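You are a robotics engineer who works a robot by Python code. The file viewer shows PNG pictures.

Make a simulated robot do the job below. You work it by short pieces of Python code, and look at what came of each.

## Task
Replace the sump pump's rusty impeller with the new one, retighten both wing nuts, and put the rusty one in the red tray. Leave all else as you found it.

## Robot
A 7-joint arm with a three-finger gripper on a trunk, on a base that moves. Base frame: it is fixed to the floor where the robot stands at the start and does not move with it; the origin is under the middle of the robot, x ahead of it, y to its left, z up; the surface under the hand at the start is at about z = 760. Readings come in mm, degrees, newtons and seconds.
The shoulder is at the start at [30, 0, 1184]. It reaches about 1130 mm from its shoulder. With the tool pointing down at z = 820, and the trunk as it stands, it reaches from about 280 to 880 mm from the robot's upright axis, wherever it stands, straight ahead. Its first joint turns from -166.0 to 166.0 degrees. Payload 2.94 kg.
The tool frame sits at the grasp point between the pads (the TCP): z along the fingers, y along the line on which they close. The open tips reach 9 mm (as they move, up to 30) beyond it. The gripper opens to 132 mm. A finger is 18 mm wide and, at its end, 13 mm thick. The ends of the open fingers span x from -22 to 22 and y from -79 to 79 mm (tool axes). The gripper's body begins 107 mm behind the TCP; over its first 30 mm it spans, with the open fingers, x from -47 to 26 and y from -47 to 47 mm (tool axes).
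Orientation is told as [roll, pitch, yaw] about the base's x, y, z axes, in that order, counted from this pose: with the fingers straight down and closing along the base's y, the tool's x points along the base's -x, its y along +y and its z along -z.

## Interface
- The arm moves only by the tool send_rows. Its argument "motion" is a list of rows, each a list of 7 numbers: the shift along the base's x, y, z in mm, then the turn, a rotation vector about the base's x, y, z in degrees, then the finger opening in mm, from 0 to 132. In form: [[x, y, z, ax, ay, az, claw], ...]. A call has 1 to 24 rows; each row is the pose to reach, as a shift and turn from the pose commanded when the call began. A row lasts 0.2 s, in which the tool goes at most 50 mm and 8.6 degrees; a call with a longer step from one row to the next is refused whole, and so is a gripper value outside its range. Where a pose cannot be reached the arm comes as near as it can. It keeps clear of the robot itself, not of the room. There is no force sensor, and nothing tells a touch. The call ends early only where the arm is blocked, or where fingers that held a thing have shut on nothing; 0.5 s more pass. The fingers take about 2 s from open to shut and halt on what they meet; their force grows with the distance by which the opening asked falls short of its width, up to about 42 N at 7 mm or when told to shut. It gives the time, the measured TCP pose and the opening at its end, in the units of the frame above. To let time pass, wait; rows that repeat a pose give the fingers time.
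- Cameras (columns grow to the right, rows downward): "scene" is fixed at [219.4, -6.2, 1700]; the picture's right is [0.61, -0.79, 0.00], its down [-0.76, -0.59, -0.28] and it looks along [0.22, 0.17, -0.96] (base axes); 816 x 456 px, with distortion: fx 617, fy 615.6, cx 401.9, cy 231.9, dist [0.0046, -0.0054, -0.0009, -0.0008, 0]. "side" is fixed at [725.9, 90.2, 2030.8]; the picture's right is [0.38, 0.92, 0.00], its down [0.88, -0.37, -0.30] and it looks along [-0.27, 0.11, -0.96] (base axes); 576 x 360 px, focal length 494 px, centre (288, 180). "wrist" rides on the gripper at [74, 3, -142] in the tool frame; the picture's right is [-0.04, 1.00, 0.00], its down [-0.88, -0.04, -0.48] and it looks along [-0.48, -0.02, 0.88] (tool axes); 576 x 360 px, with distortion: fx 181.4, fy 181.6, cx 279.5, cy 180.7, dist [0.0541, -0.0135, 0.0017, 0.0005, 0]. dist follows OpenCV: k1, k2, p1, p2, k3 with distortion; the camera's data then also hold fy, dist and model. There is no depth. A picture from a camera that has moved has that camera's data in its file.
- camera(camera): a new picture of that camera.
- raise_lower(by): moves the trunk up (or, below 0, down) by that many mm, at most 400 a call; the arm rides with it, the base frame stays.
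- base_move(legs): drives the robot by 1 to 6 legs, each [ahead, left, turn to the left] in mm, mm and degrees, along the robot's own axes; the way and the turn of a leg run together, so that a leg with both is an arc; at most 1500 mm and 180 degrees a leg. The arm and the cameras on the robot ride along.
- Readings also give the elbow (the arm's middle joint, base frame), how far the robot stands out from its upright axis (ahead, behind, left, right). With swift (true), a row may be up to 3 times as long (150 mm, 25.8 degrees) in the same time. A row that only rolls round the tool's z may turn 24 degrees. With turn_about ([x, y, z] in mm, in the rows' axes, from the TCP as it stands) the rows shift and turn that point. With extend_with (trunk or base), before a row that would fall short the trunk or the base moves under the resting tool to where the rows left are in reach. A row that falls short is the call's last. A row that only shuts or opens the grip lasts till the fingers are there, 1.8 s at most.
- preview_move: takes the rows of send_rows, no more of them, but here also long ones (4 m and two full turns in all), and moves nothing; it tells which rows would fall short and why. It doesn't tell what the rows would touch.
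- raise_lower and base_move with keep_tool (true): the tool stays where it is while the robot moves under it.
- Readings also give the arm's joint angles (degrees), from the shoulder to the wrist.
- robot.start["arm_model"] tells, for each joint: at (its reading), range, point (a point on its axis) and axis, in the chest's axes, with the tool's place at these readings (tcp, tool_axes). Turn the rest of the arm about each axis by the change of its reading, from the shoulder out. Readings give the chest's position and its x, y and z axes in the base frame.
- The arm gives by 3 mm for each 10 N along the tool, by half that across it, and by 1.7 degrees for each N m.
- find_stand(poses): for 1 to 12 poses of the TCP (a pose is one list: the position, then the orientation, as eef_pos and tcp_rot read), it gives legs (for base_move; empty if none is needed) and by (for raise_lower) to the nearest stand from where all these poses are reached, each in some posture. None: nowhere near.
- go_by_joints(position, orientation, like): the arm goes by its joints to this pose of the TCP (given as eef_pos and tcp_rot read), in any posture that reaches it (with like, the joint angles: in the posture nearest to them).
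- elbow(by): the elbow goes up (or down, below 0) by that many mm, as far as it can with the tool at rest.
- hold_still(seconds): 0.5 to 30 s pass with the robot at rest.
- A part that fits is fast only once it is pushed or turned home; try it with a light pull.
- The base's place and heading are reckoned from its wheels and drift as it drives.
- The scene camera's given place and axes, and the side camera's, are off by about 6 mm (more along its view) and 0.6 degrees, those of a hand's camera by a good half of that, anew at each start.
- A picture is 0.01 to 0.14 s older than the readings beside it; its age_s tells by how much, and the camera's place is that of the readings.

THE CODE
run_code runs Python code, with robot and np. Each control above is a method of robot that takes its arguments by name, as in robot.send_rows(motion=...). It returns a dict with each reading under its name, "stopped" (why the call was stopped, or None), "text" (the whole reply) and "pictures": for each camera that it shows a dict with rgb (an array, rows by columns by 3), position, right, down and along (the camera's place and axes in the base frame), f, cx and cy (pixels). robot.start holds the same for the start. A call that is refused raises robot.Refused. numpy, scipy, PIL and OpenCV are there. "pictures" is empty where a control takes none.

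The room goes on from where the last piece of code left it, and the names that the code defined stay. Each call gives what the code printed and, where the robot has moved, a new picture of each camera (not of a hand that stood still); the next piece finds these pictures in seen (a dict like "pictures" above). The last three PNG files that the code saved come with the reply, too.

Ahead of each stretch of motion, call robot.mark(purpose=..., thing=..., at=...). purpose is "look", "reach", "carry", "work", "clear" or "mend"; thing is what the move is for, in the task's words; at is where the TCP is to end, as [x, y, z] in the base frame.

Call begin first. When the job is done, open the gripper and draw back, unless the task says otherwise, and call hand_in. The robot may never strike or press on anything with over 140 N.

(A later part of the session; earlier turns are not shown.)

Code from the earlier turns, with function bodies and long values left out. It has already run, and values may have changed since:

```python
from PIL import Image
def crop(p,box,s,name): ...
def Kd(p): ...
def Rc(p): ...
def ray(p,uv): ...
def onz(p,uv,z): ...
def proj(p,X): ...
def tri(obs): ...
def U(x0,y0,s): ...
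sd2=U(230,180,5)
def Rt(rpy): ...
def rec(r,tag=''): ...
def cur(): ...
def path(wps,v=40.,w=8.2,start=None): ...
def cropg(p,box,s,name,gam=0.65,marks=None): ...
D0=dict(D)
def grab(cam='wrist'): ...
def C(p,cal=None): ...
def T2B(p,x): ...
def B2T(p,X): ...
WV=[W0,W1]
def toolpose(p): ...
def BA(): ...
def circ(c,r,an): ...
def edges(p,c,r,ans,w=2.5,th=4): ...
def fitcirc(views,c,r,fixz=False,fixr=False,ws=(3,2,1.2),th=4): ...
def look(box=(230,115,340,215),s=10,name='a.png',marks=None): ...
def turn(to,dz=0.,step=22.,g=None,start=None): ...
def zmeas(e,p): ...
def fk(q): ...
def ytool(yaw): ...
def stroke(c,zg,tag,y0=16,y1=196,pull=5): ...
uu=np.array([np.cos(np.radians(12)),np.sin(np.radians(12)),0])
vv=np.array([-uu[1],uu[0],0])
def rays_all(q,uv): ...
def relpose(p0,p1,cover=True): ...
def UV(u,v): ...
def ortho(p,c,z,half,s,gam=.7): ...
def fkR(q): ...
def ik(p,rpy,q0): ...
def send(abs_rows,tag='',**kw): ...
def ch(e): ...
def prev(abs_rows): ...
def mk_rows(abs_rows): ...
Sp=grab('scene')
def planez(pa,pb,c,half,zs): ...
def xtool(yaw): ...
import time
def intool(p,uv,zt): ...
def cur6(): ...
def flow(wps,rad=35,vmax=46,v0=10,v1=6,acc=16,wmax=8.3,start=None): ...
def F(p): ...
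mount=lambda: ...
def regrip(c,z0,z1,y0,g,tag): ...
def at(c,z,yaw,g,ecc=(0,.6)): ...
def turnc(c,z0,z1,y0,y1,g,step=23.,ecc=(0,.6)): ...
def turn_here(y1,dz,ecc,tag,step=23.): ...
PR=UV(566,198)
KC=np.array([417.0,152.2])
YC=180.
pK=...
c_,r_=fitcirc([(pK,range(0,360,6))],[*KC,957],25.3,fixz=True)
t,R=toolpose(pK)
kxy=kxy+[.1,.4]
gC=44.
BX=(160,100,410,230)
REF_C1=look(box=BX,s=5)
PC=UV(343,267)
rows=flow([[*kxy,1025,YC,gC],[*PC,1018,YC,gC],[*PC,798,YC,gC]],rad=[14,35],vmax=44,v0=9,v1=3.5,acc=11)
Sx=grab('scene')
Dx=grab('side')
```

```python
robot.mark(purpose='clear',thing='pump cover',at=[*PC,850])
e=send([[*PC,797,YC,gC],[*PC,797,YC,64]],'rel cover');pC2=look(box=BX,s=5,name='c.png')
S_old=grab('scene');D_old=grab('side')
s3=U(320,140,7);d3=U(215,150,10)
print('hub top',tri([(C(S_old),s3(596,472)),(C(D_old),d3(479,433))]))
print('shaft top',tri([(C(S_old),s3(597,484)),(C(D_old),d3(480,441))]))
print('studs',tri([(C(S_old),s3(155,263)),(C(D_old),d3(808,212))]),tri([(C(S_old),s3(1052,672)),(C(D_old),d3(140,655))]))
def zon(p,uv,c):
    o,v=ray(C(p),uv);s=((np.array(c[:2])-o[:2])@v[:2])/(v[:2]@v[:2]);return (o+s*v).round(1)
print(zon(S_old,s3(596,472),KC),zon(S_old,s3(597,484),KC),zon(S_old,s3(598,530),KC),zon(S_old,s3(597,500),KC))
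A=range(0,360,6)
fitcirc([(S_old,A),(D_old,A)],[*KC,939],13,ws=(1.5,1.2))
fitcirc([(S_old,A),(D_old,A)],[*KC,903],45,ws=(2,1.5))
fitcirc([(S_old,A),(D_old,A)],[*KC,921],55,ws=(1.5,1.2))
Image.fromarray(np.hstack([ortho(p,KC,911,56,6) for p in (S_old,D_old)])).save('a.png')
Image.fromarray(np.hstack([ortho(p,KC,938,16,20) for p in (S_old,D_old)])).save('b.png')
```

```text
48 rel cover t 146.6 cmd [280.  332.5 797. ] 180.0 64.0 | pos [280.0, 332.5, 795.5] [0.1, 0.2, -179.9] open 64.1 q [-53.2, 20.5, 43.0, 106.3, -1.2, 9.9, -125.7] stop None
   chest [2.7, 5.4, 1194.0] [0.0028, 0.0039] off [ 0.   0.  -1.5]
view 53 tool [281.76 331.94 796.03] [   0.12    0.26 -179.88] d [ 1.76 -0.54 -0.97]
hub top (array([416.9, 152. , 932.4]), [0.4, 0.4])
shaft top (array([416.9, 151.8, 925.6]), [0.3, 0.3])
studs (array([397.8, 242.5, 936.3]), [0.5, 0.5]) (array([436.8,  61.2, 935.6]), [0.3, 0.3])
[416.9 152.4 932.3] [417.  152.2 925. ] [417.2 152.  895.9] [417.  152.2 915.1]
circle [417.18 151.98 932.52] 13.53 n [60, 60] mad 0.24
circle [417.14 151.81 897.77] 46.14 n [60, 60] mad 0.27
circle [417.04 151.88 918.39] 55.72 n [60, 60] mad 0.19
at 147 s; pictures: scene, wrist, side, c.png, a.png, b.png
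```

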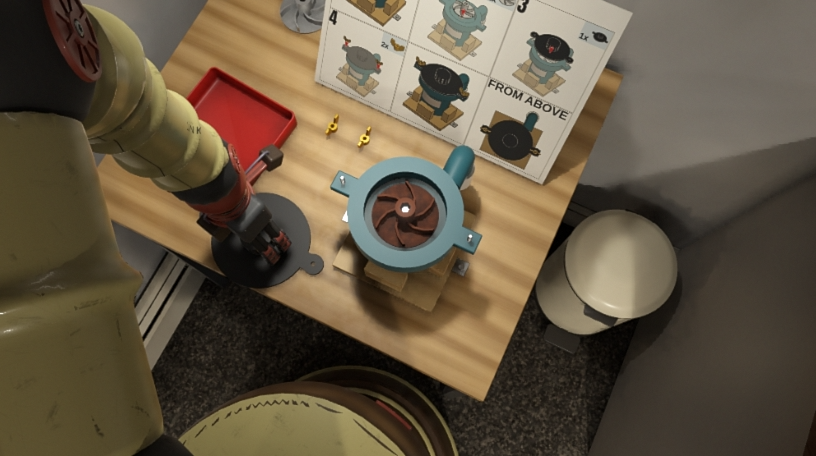

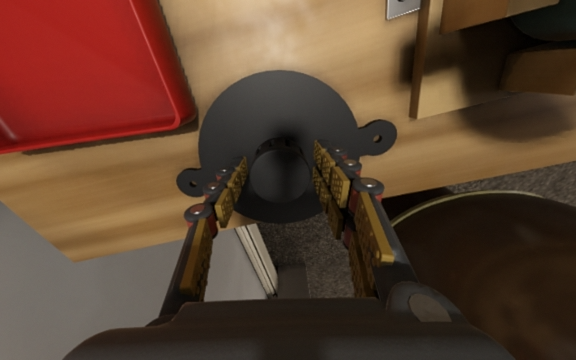

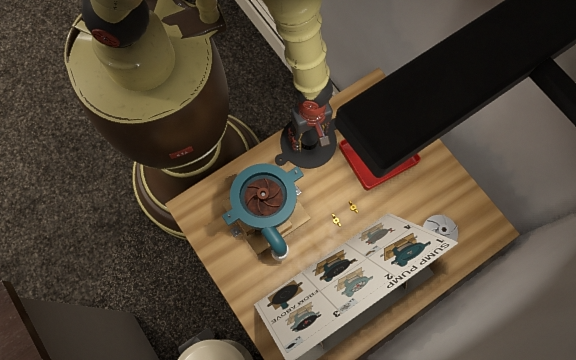

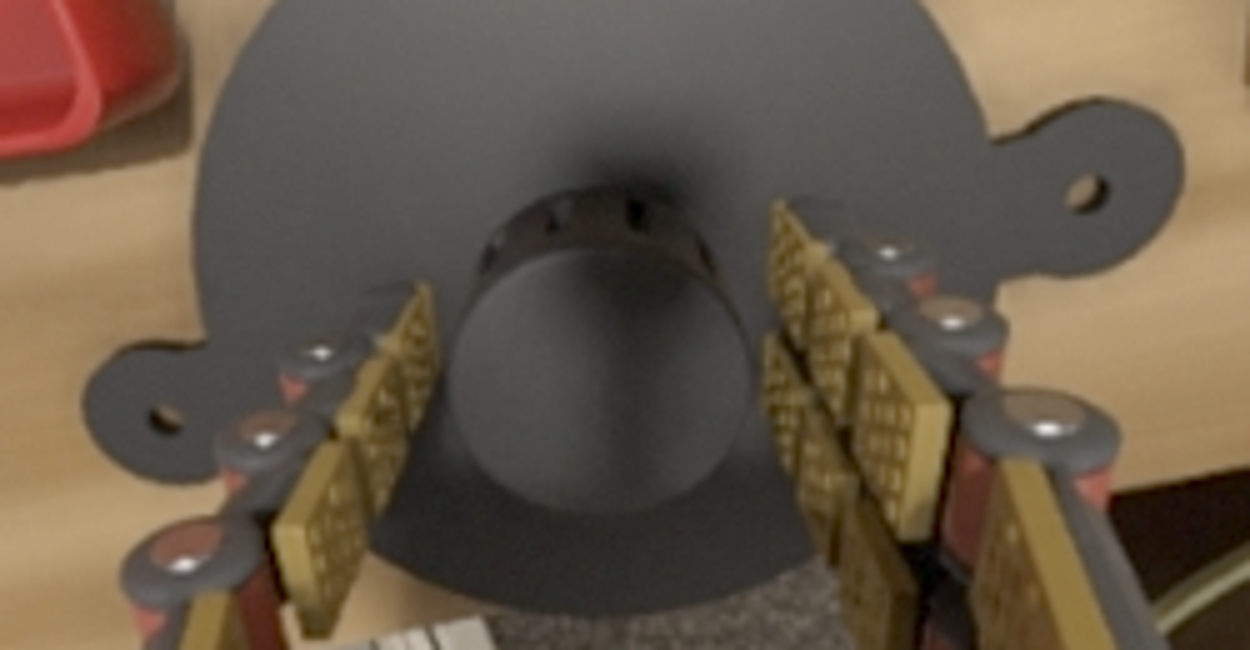

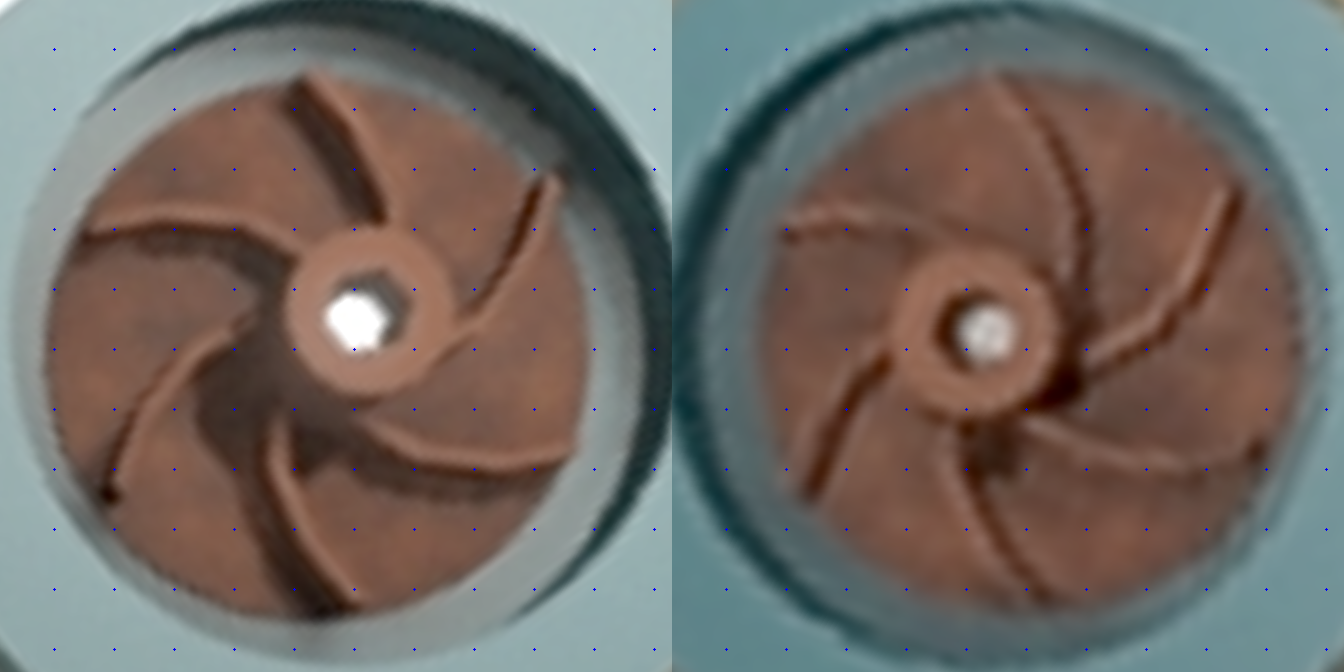

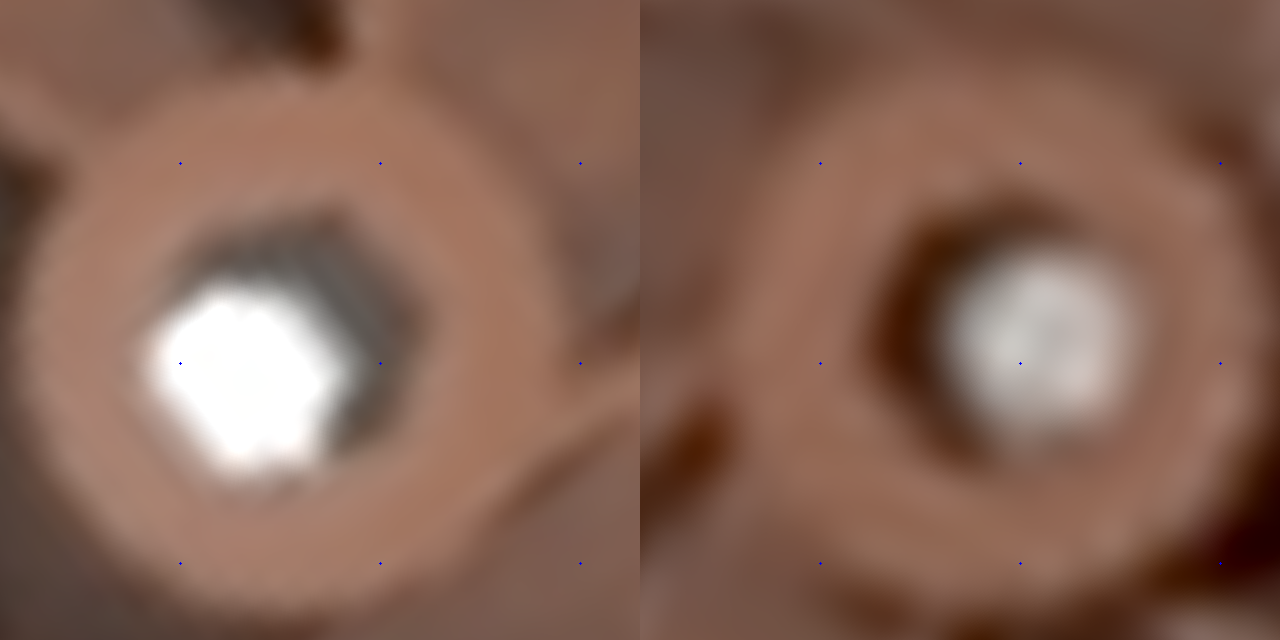

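```python
IC=np.array([417.05,152.0]);YI=168.;ZI=943.5
ixy=IC-[.5,.2]-0.4*ytool(YI)
robot.mark(purpose='reach',thing='rusty impeller',at=[*ixy,ZI])
rows=flow([[*PC,850,YC,64],[*PC,1000,YC-2,46],[*ixy,1000,YI,42],[*ixy,ZI,YI,42]],rad=[5,40,18],v0=12,v1=6)
e=send(rows,'at old');BI=(220,105,345,215)
pI0=look(box=BI,s=9,marks=circ([*IC,932.5],13.5,range(0,360,20)))
c_,r_=fitcirc([(pI0,range(0,360,6))],[*IC,932.5],13.5,fixz=True,ws=(2,1.2));t,R=toolpose(pI0);print((c_-t)@R)
```

```text
49 at old t 149.9 cmd [416.6 152.2 943.5] 168.0 42.0 | pos [416.8, 152.8, 942.9] [0.0, 0.1, 168.0] open 42.1 q [-21.4, 4.3, 34.8, 114.5, -0.1, 26.2, -146.5] stop None
   chest [2.7, 2.4, 1194.5] [0.0035, 0.002] off [ 0.2  0.6 -0.6]
view 54 tool [417.85 151.64 942.28] [ -0.07   0.08 168.06] d [ 1.21 -0.55 -1.22]
circle [418.02 152.27 932.5 ] 13.5 n [55] mad 0.12
[ 0.02461539 -0.63609272  9.78213331]
at 150 s; pictures: scene, wrist, side, a.png
```

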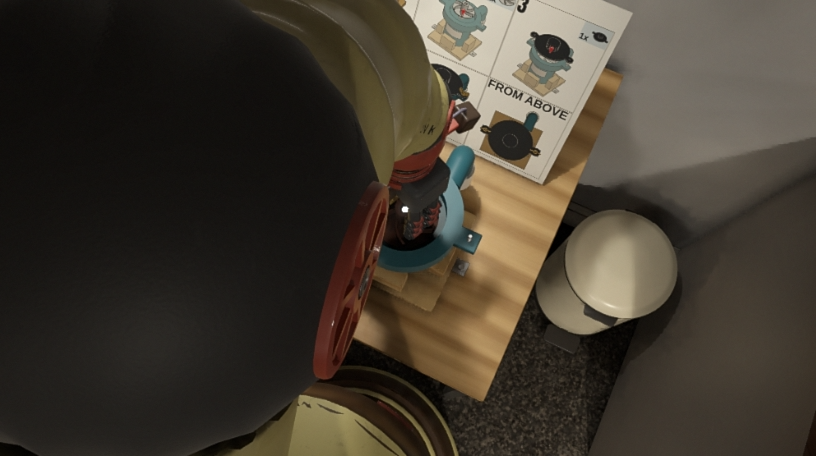

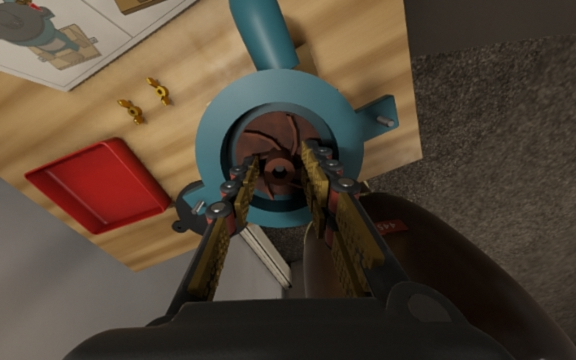

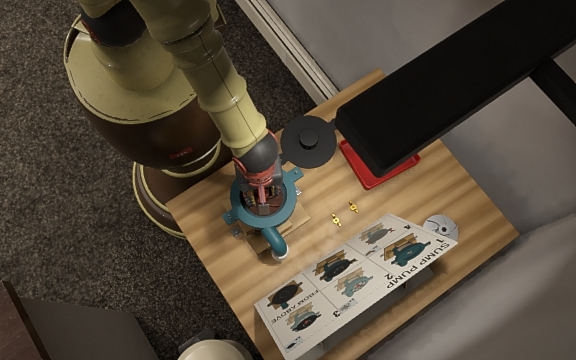

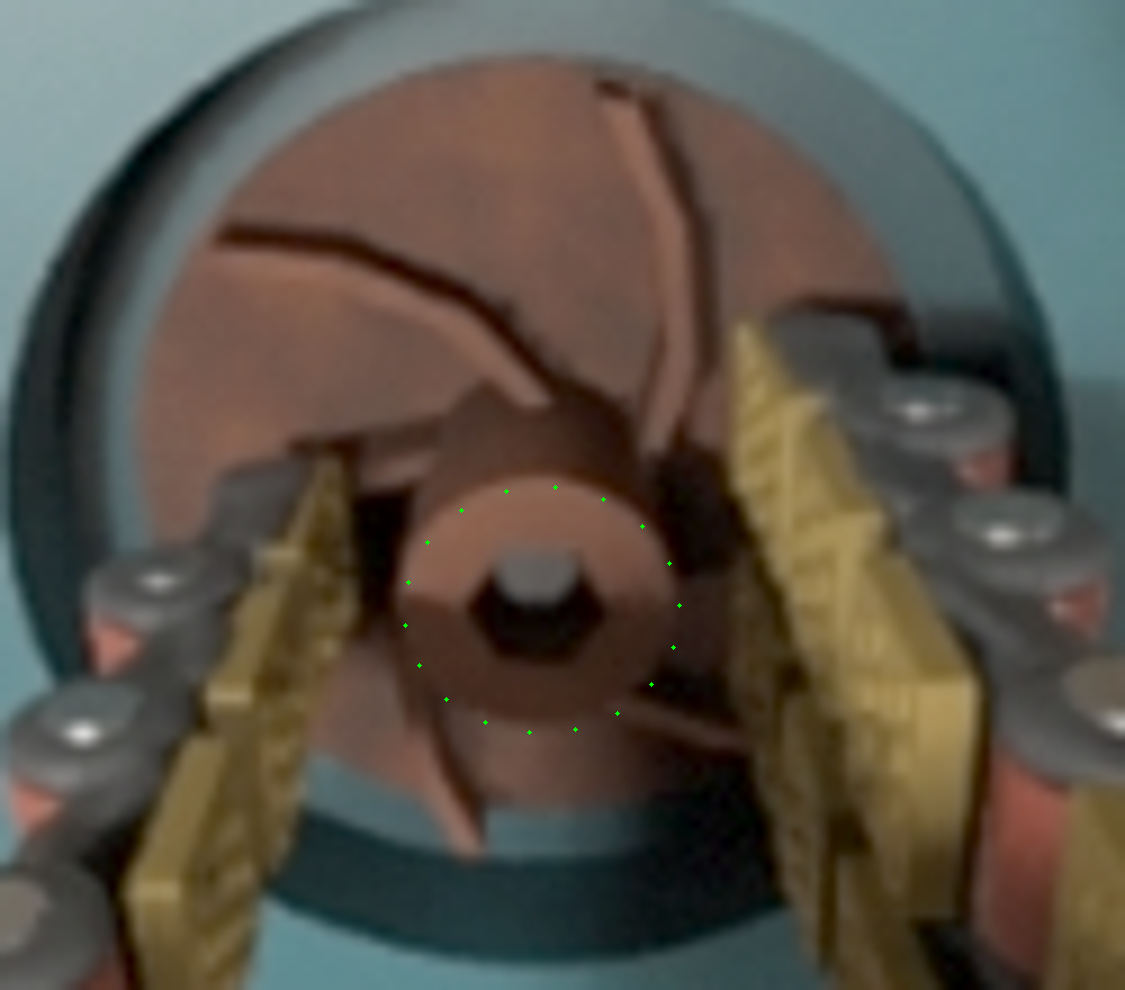

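```python
ixy=ixy-1.0*ytool(YI);gI=19.
e=send([[*ixy,ZI,YI,42],[*ixy,ZI,YI,gI]],'grip old');REF_I0=look(box=BI,s=9,name='b.png')
robot.mark(purpose='work',thing='rusty impeller',at=[*ixy,ZI+45])
e=send([[*ixy,ZI+dz,YI,gI] for dz in (2,4.5,7,10,13)],'pull old');time.sleep(.3);REF_I1=look(box=BI,s=9)
```

```text
50 grip old t 151.7 cmd [416.8 153.2 943.5] 168.0 19.0 | pos [417.7, 154.3, 941.8] [0.2, 0.1, 167.9] open 25.1 q [-21.7, 4.5, 34.7, 114.2, -0.3, 26.5, -146.0] stop None
   chest [2.2, 2.3, 1194.5] [0.0031, 0.0018] off [ 0.9  1.1 -1.7]
view 55 tool [418.29 151.64 943.76] [  0.13   0.01 168.02] d [ 1.45 -1.53  0.26]
51 pull old t 153.1 cmd [416.8 153.2 956.5] 168.0 19.0 | pos [415.9, 155.2, 956.3] [0.2, 0.1, 168.0] open 25.1 q [-21.7, 3.2, 33.9, 114.7, -0.3, 28.1, -146.0] stop None
   chest [2.6, 2.6, 1194.4] [0.0034, 0.0021] off [-0.9  2.  -0.2]
view 56 tool [416.04 152.88 957.31] [  0.24  -0.03 168.02] d [-0.8  -0.29  0.81]
at 153 s; pictures: scene, wrist, side, b.png, a.png
```

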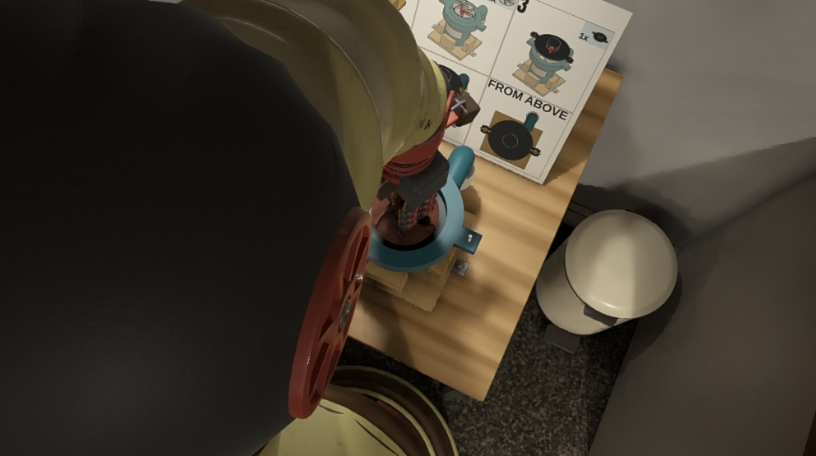

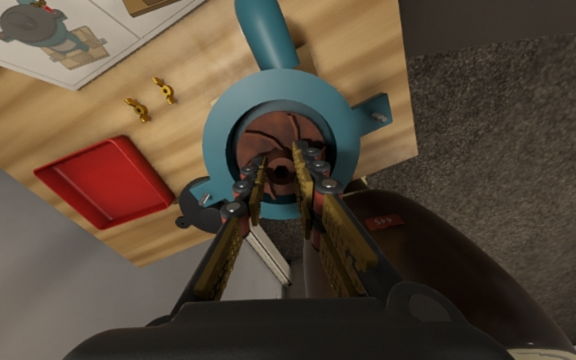

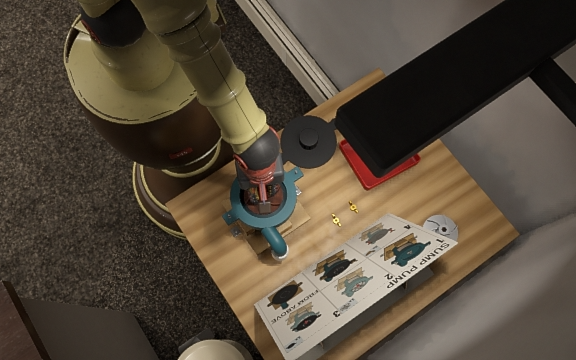

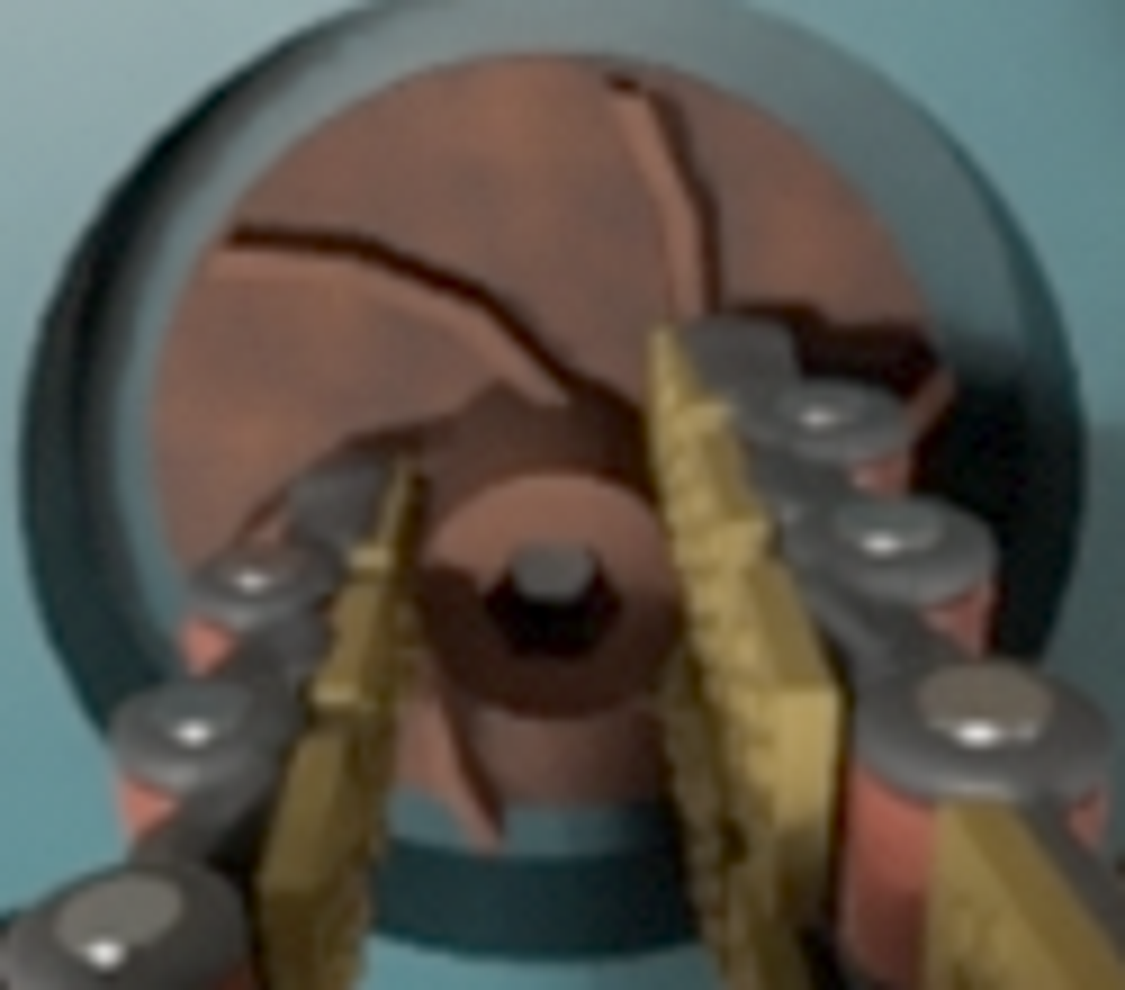

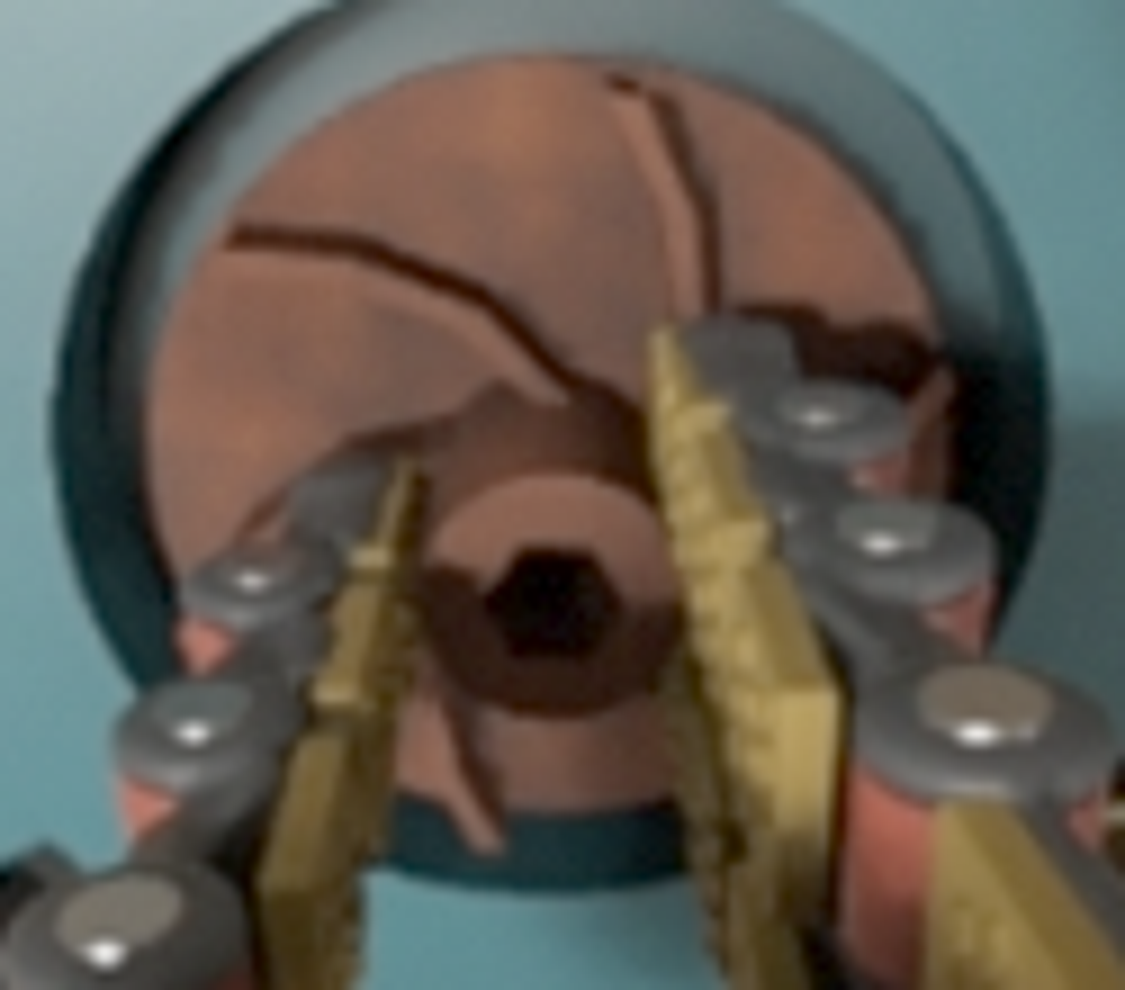

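```python
TC=np.mean([onz(C(S_old),uv,790) for uv in [(213,66),(298,114),(246,186),(159,134)]],0);print(TC)
print('new hub top',tri([(C(D0),sd2(1071,246)),(C(Sp),U(265,0,14)(527,-15)),(C(F(WV[9])),(408.5,243.5))]))
fitcirc([(D0,range(40,220,5)),(Sp,range(140,250,5)),(F(WV[9]),range(60,230,5))],[642,560,764],46,fixr=False)
e=send([[*ixy,ZI+dz,YI,gI] for dz in (18,24,30,35,38)],'lift old');REF_I2=look(box=BI,s=9)
cropg(WV[9],(375,210,430,260),16,'b.png')
```

```text
[391.71722534 491.40595583 790.        ]
new hub top (array([643. , 550.2, 793.8]), [1.3, 1.2, 2.4])
circle [645.78 547.25 764.05] 47.51 n [35, 22, 34] mad 0.5
52 lift old t 154.6 cmd [416.8 153.2 981.5] 168.0 19.0 | pos [418.0, 153.7, 981.1] [0.2, 0.1, 168.0] open 25.1 q [-21.7, 1.1, 32.2, 115.3, -0.2, 31.4, -146.1] stop None
   chest [2.7, 2.6, 1194.4] [0.0035, 0.0021] off [ 1.2  0.5 -0.4]
view 57 tool [417.36 152.14 981.88] [  0.29  -0.01 168.04] d [ 0.52 -1.03  0.38]
at 155 s; pictures: scene, wrist, side, a.png, b.png
```

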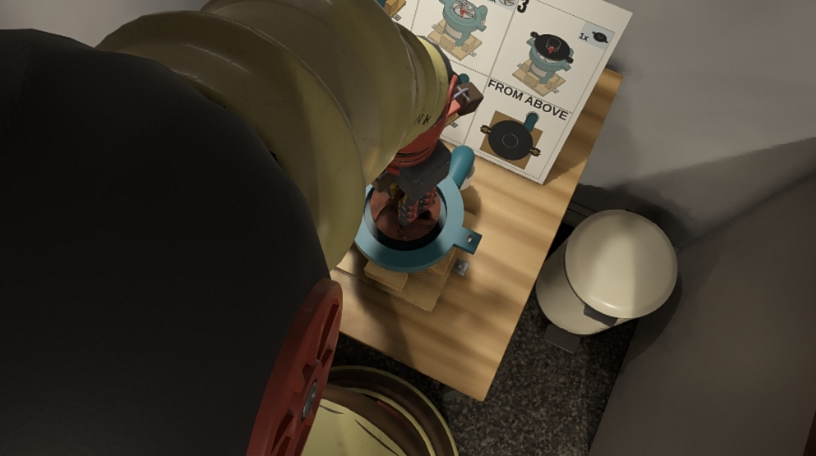

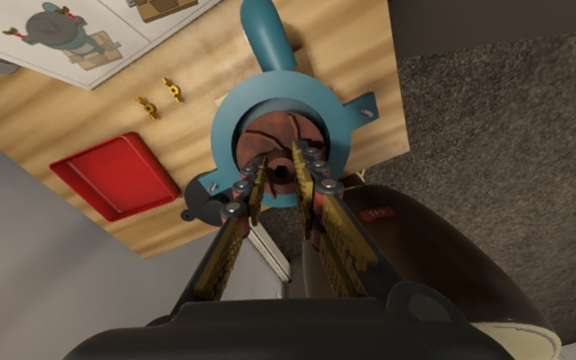

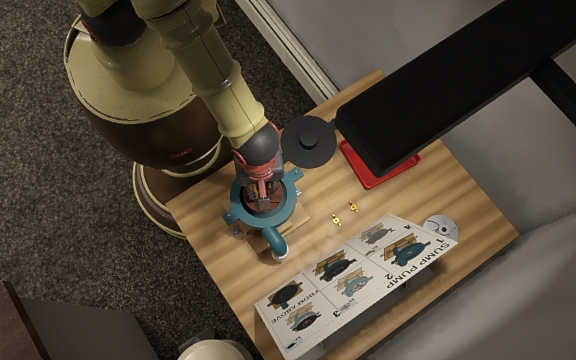

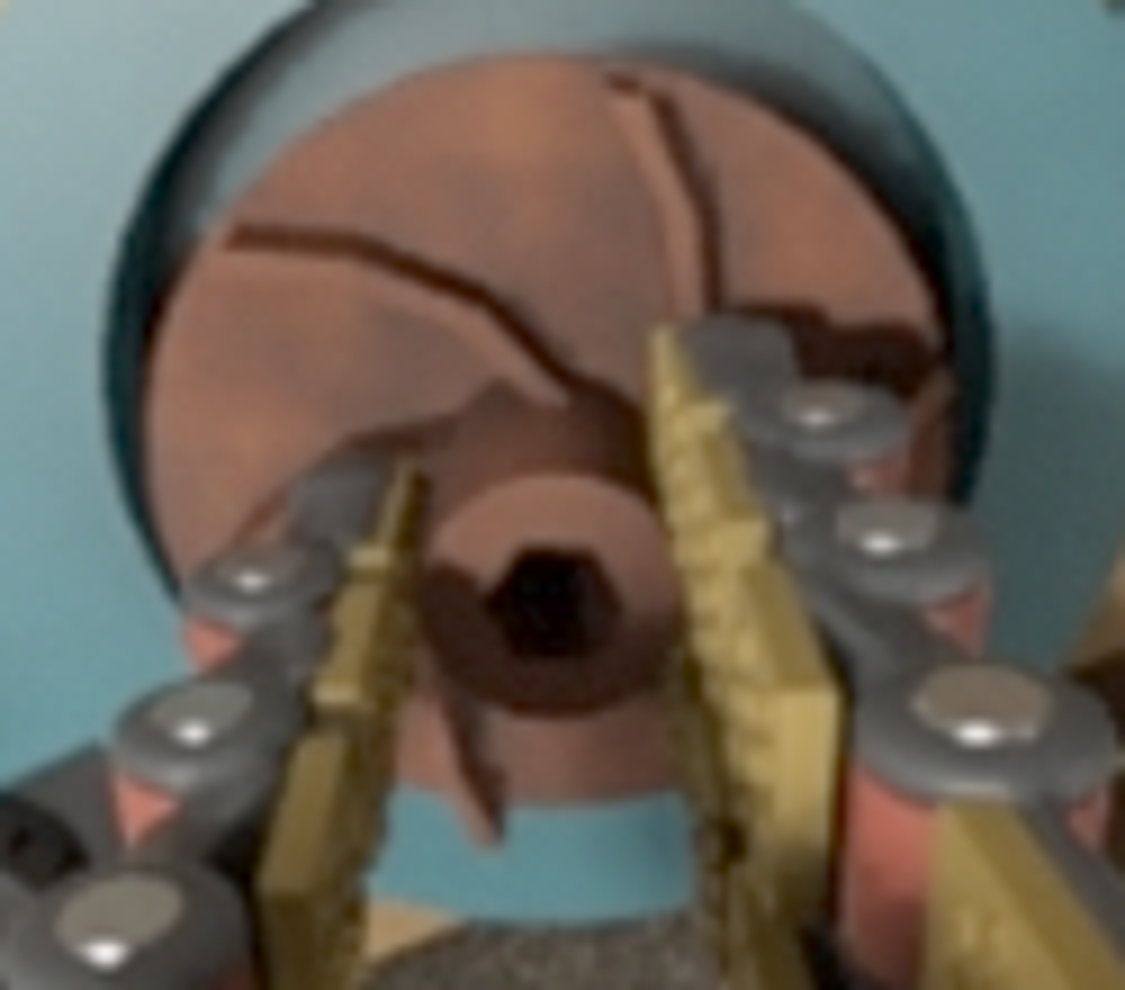

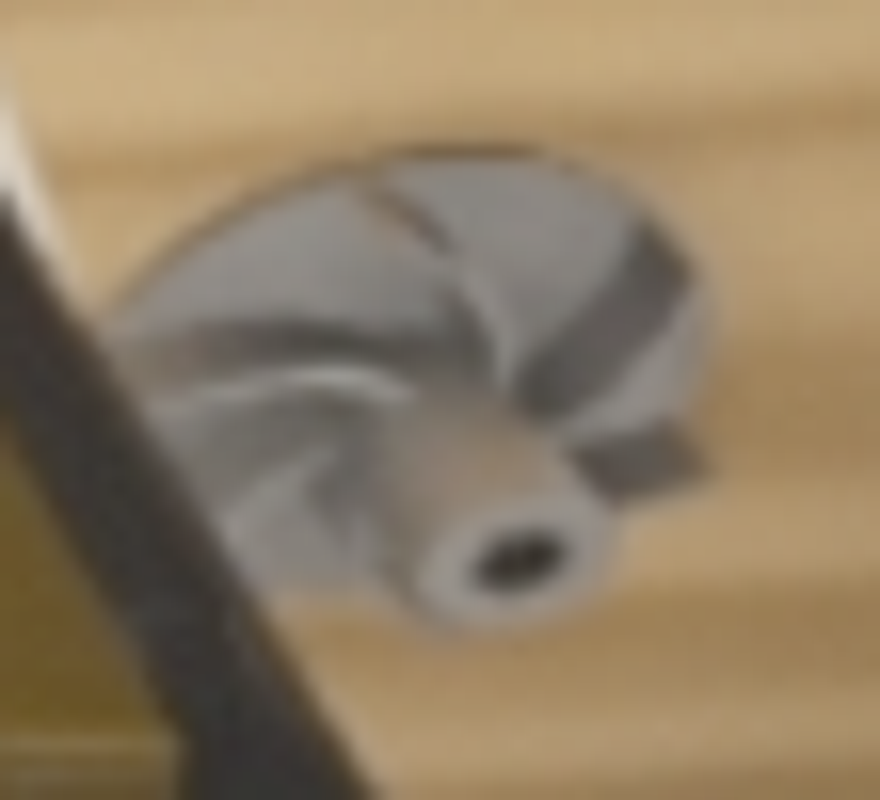

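```python
robot.mark(purpose='carry',thing='rusty impeller',at=[*TC[:2],811])
rows=flow([[*ixy,1020,YI,gI],[*TC[:2],1008,YI,gI],[*TC[:2],811,YI,gI]],rad=[16,80],vmax=46,v0=10,v1=3.5,acc=12)
e=send(rows,'old in tray');pT=look(box=BI,s=9)
Sx=grab('scene');cropg(Sx,(360,165,450,255),11,'b.png')
```

```text
53 old in tray t 158.4 cmd [391.7 491.4 811. ] 168.0 19.0 | pos [393.5, 491.1, 809.9] [0.1, 0.1, 168.0] open 25.1 q [-53.5, 37.2, 30.9, 81.3, -0.1, 30.3, -114.3] stop None
   chest [4.6, 5.3, 1193.8] [0.0039, 0.0055] off [ 1.8 -0.3 -1.1]
view 58 tool [392.55 489.61 810.91] [  0.03  -0.03 168.01] d [ 0.84 -1.79 -0.09]
at 158 s; pictures: scene, wrist, side, a.png, b.png
```

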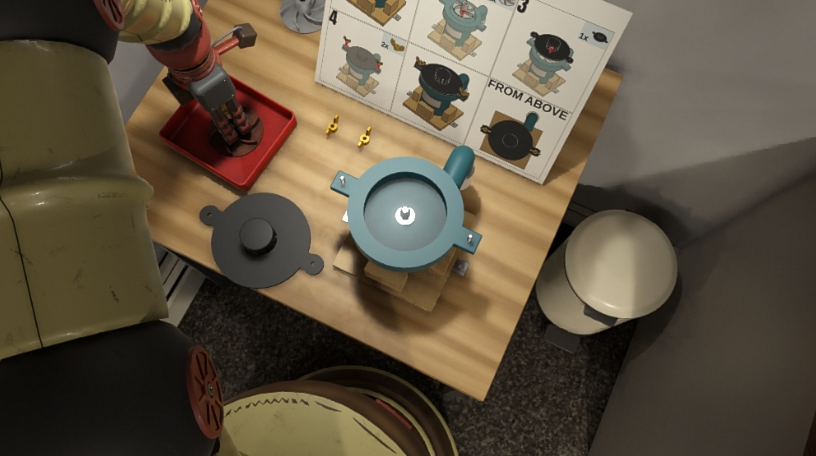

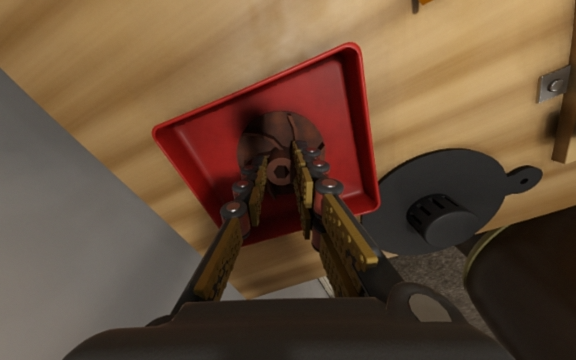

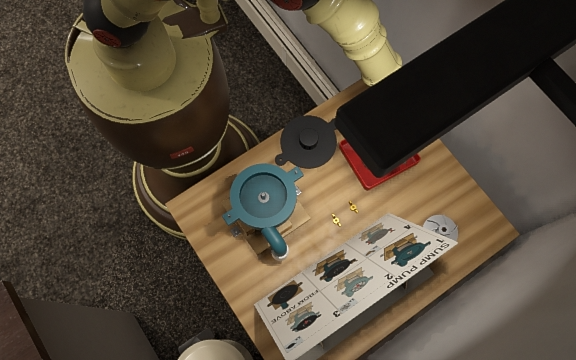

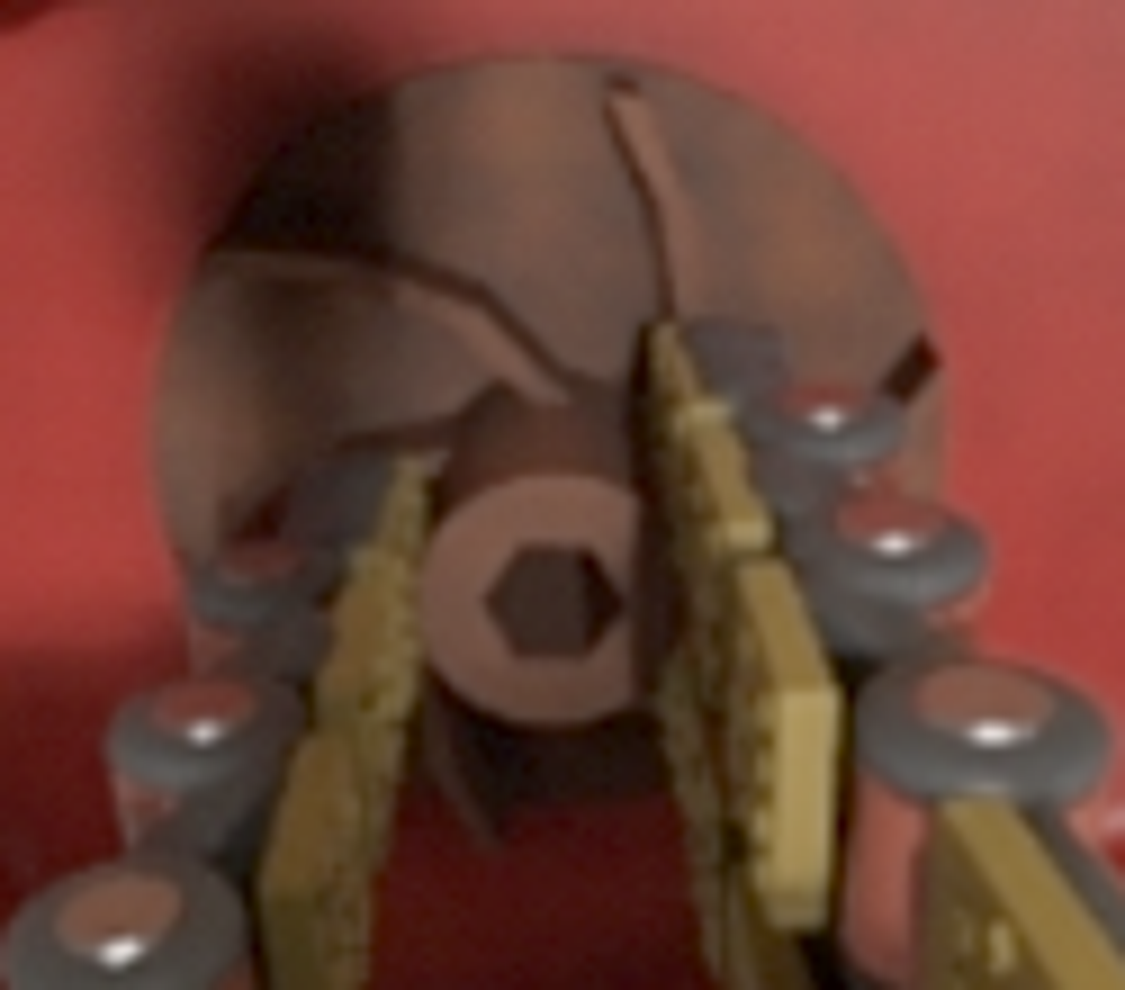

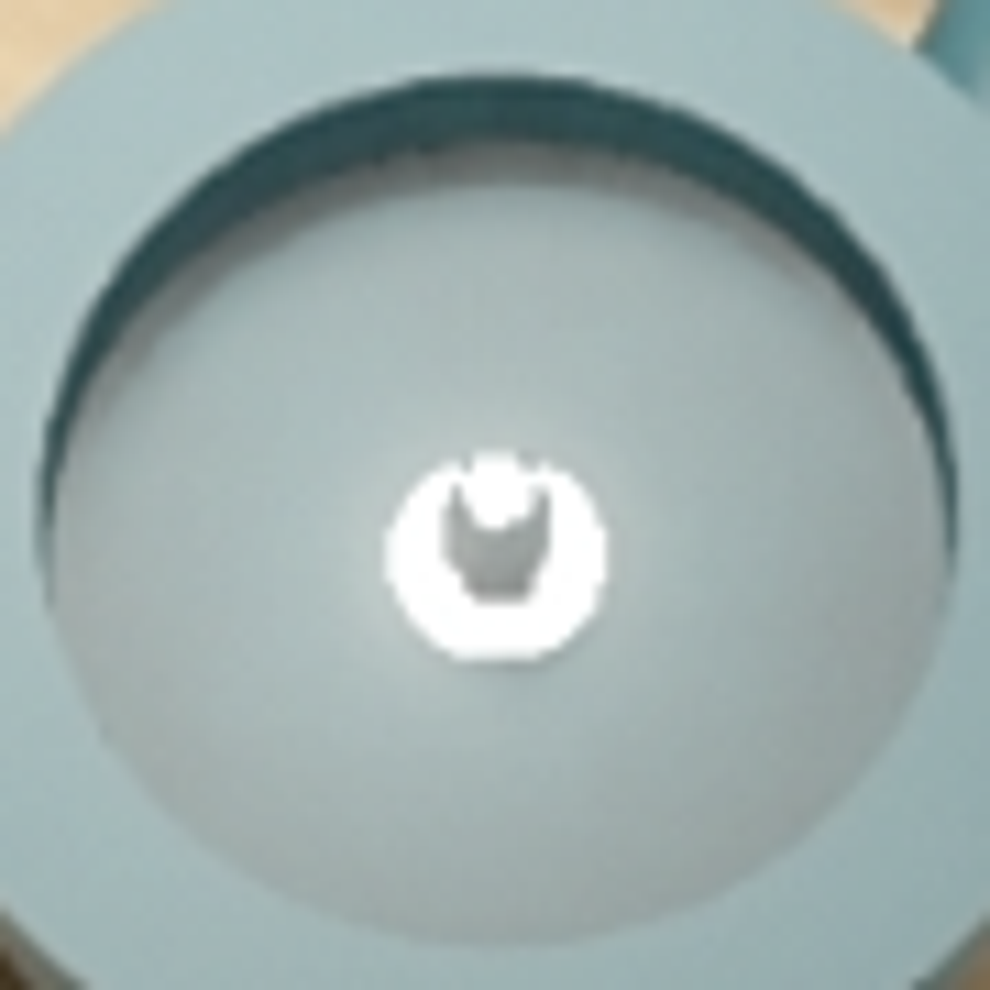

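```python
Dx=grab('side');NC=np.array([645.3,548.0])
for Y in (onz(C(Sx),(315,81),760),onz(C(D0),sd2(1139,313),1025.8),np.r_[NC,0]): print(round(Y@uu),round(Y@vv))
Image.fromarray(np.vstack([np.hstack([ortho(p,IC,906.5,52,5) for p in (S_old,D_old)]),np.hstack([ortho(p,NC,772,52,5) for p in (Sx,Dx)])])).save('a.png')
```

```text
628 322
778 321
745 402
at 158 s; pictures: a.png
```

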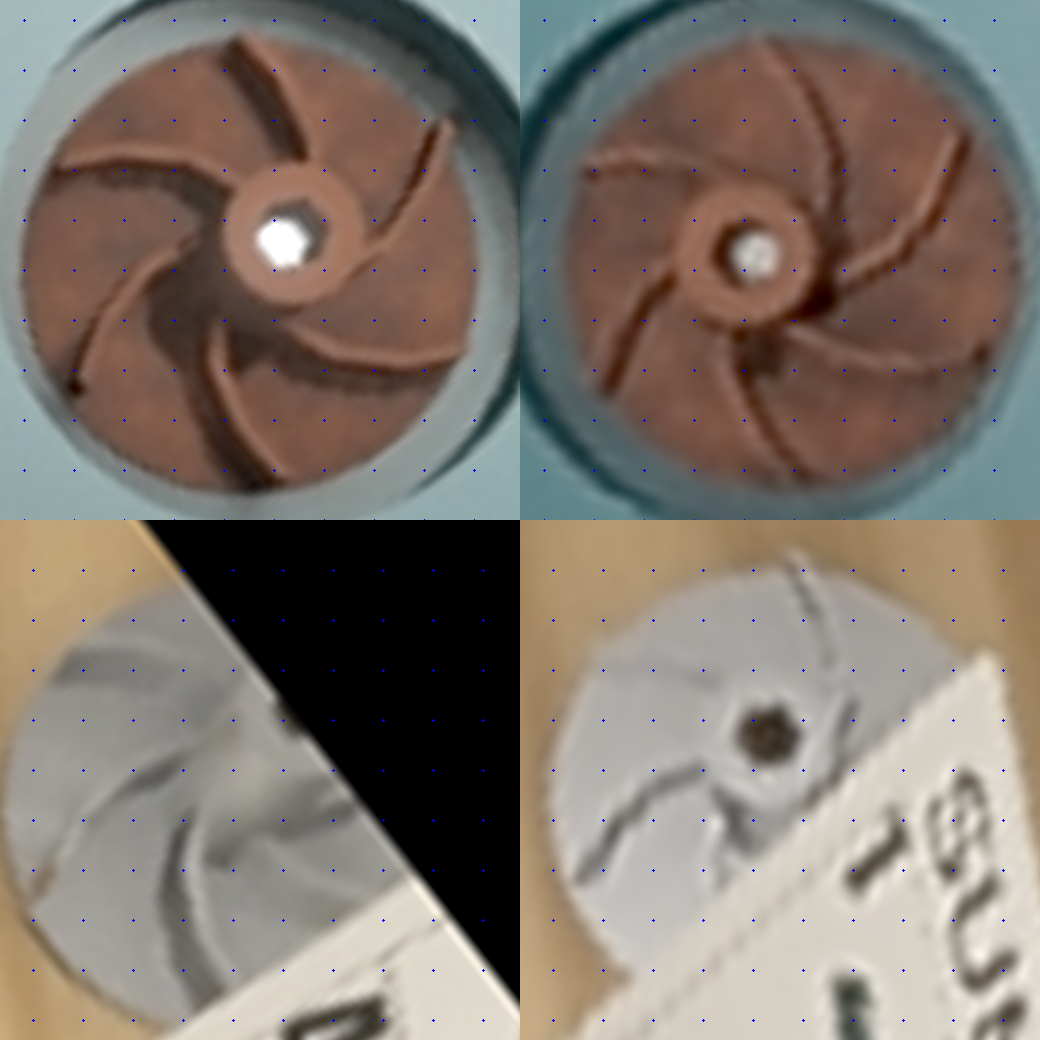

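```python
YN=161.
robot.mark(purpose='clear',thing='rusty impeller',at=[*TC[:2],860])
e=send([[*TC[:2],810.5,YI,42]],'rel old')
nxy=NC-0.5*ytool(YN)
rows=flow([[*TC[:2],872,YI,42],[*UV(640,428),870,165,42],[*nxy,866,YN,42],[*nxy,842,YN,42]],rad=[20,60,12],v0=12,v1=7)
prev(rows+[[*nxy,808,YN,42]])
robot.mark(purpose='reach',thing='new impeller',at=[*nxy,808])
e=send(rows,'over new');pN=look(box=BI,s=9,marks=circ([*NC,798],13.5,range(0,360,20)))
```

```text
54 rel old t 159.3 cmd [391.7 491.4 810.5] 168.0 42.0 | pos [393.7, 491.5, 809.6] [0.2, 0.1, 168.0] open 41.5 q [-53.5, 37.4, 30.8, 81.1, -0.1, 30.5, -114.4] stop None
   chest [4.3, 4.9, 1193.8] [0.0037, 0.0051] off [ 2.   0.1 -0.9]
every row is in reach
55 over new t 162.7 cmd [645.5 548.5 842. ] 161.0 42.0 | pos [645.3, 549.0, 839.9] [0.1, 0.0, 160.9] open 41.5 q [-41.7, 68.6, 9.8, 40.6, 0.1, 60.6, -119.3] stop None
   chest [7.1, 6.7, 1192.3] [0.0056, 0.0055] off [-0.2  0.5 -2.1]
view 59 tool [646.23 549.15 842.39] [  0.02  -0.16 160.94] d [0.77 0.68 0.39]
at 163 s; pictures: scene, wrist, side, a.png
```

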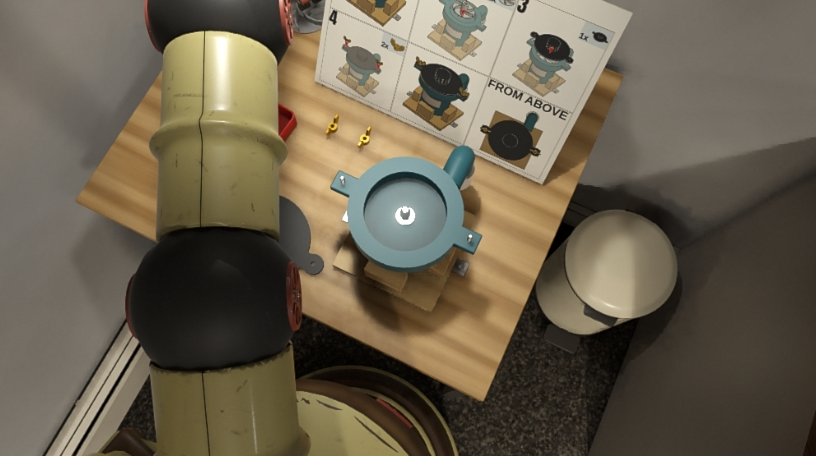

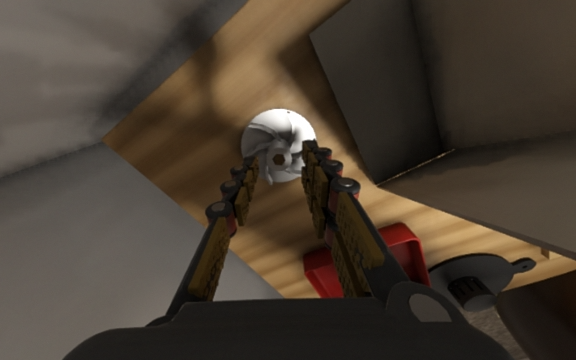

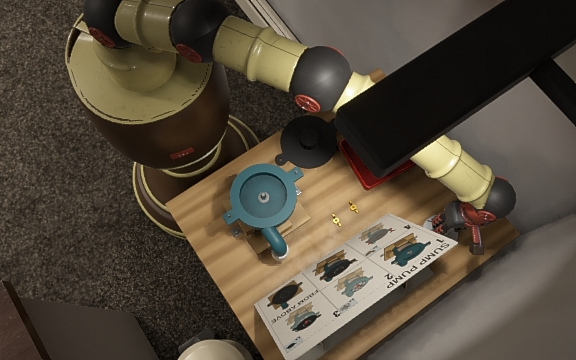

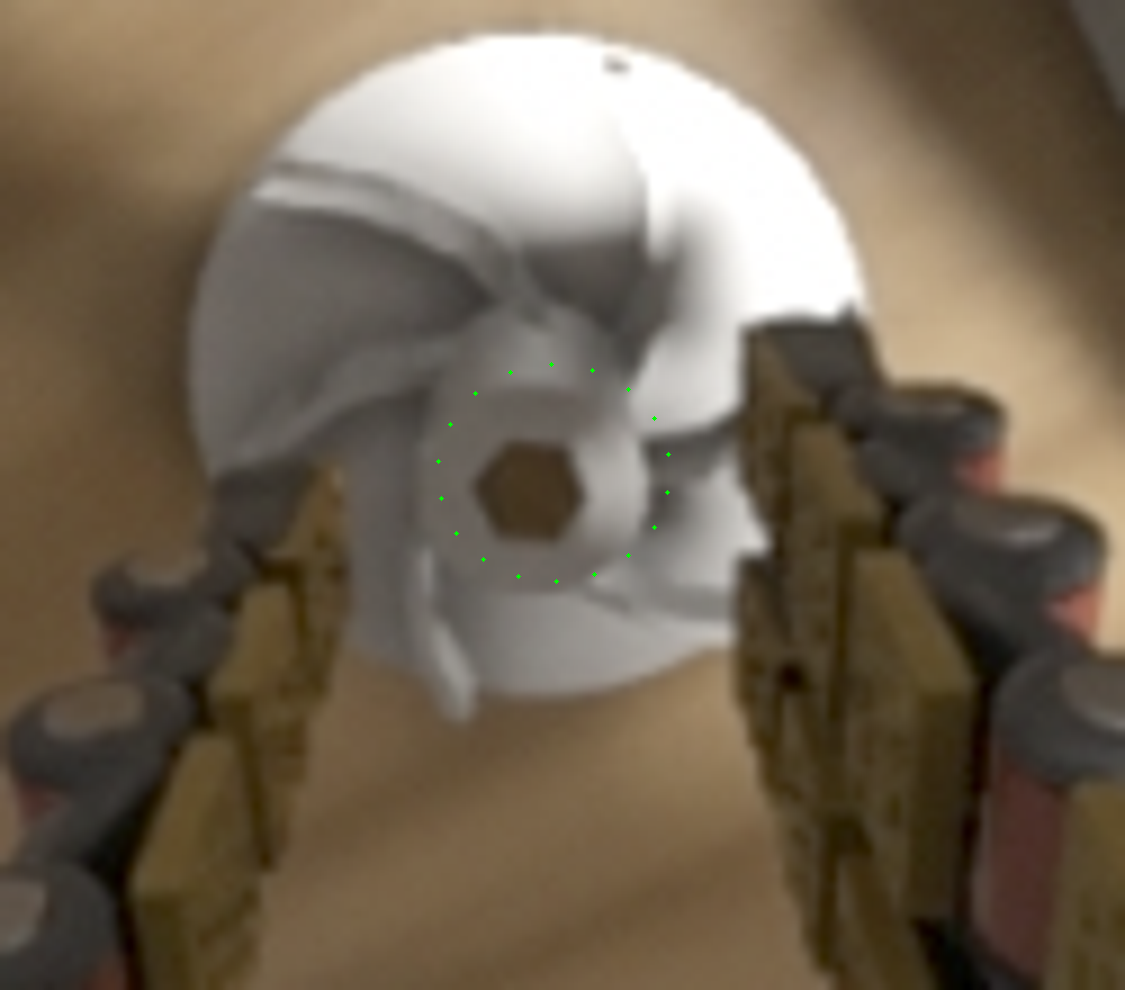

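```python
bi=U(220,105,9)
zt=841.2-798
h=intool(pN,bi(529,491),zt);print('hub',h)
c_,r_=fitcirc([(pN,list(range(-110,75,4))+list(range(135,170,4)))],[*onz(C(pN),bi(529,491),798)[:2],764.5],46.1,fixz=True,ws=(2,1.2));t,R=toolpose(pN);print((c_-t)@R)
c0,r0=fitcirc([(REF_I0,list(range(-80,85,4))+list(range(150,175,4)))],[*IC,898.7],46.1,fixz=True,ws=(2,1.2));t0,R0_=toolpose(REF_I0);print((c0-t0)@R0_)
h0=intool(REF_I0,bi(554,602),10.3);print('old hub',h0)
def ang(p,uv,z,h): d=intool(p,bi(*uv),z)-h;return round(np.degrees(np.arctan2(d[1],d[0])),1),round(np.hypot(d[0],d[1]),1)
print('old',ang(REF_I0,(620,81),10.3+30,h0),ang(REF_I0,(488,850),10.3+26,h0),ang(REF_I0,(208,264),10.3+26,h0))
print('new',ang(pN,(617,66),zt+30,h),ang(pN,(460,718),zt+26,h),ang(pN,(256,190),zt+26,h))
```

```text
hub [-1.54812241 -1.54611044 43.2       ]
circle [643.85 551.18 764.5 ] 45.87 n [56] mad 0.14
[-2.68782613 -1.16194549 77.90098109]
circle [417.4 150.7 898.7] 46.38 n [49] mad 0.15
[-0.68483325  0.99716505 45.05987584]
old hub [ 0.20095781  1.09624078 10.3       ]
old (np.float64(11.4), np.float64(44.1)) (np.float64(-168.0), np.float64(48.3)) (np.float64(-51.1), np.float64(44.4))
new (np.float64(16.7), np.float64(43.2)) (np.float64(-164.9), np.float64(46.9)) (np.float64(-46.8), np.float64(43.6))
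at 163 s; pictures: none, as the robot has not moved
```

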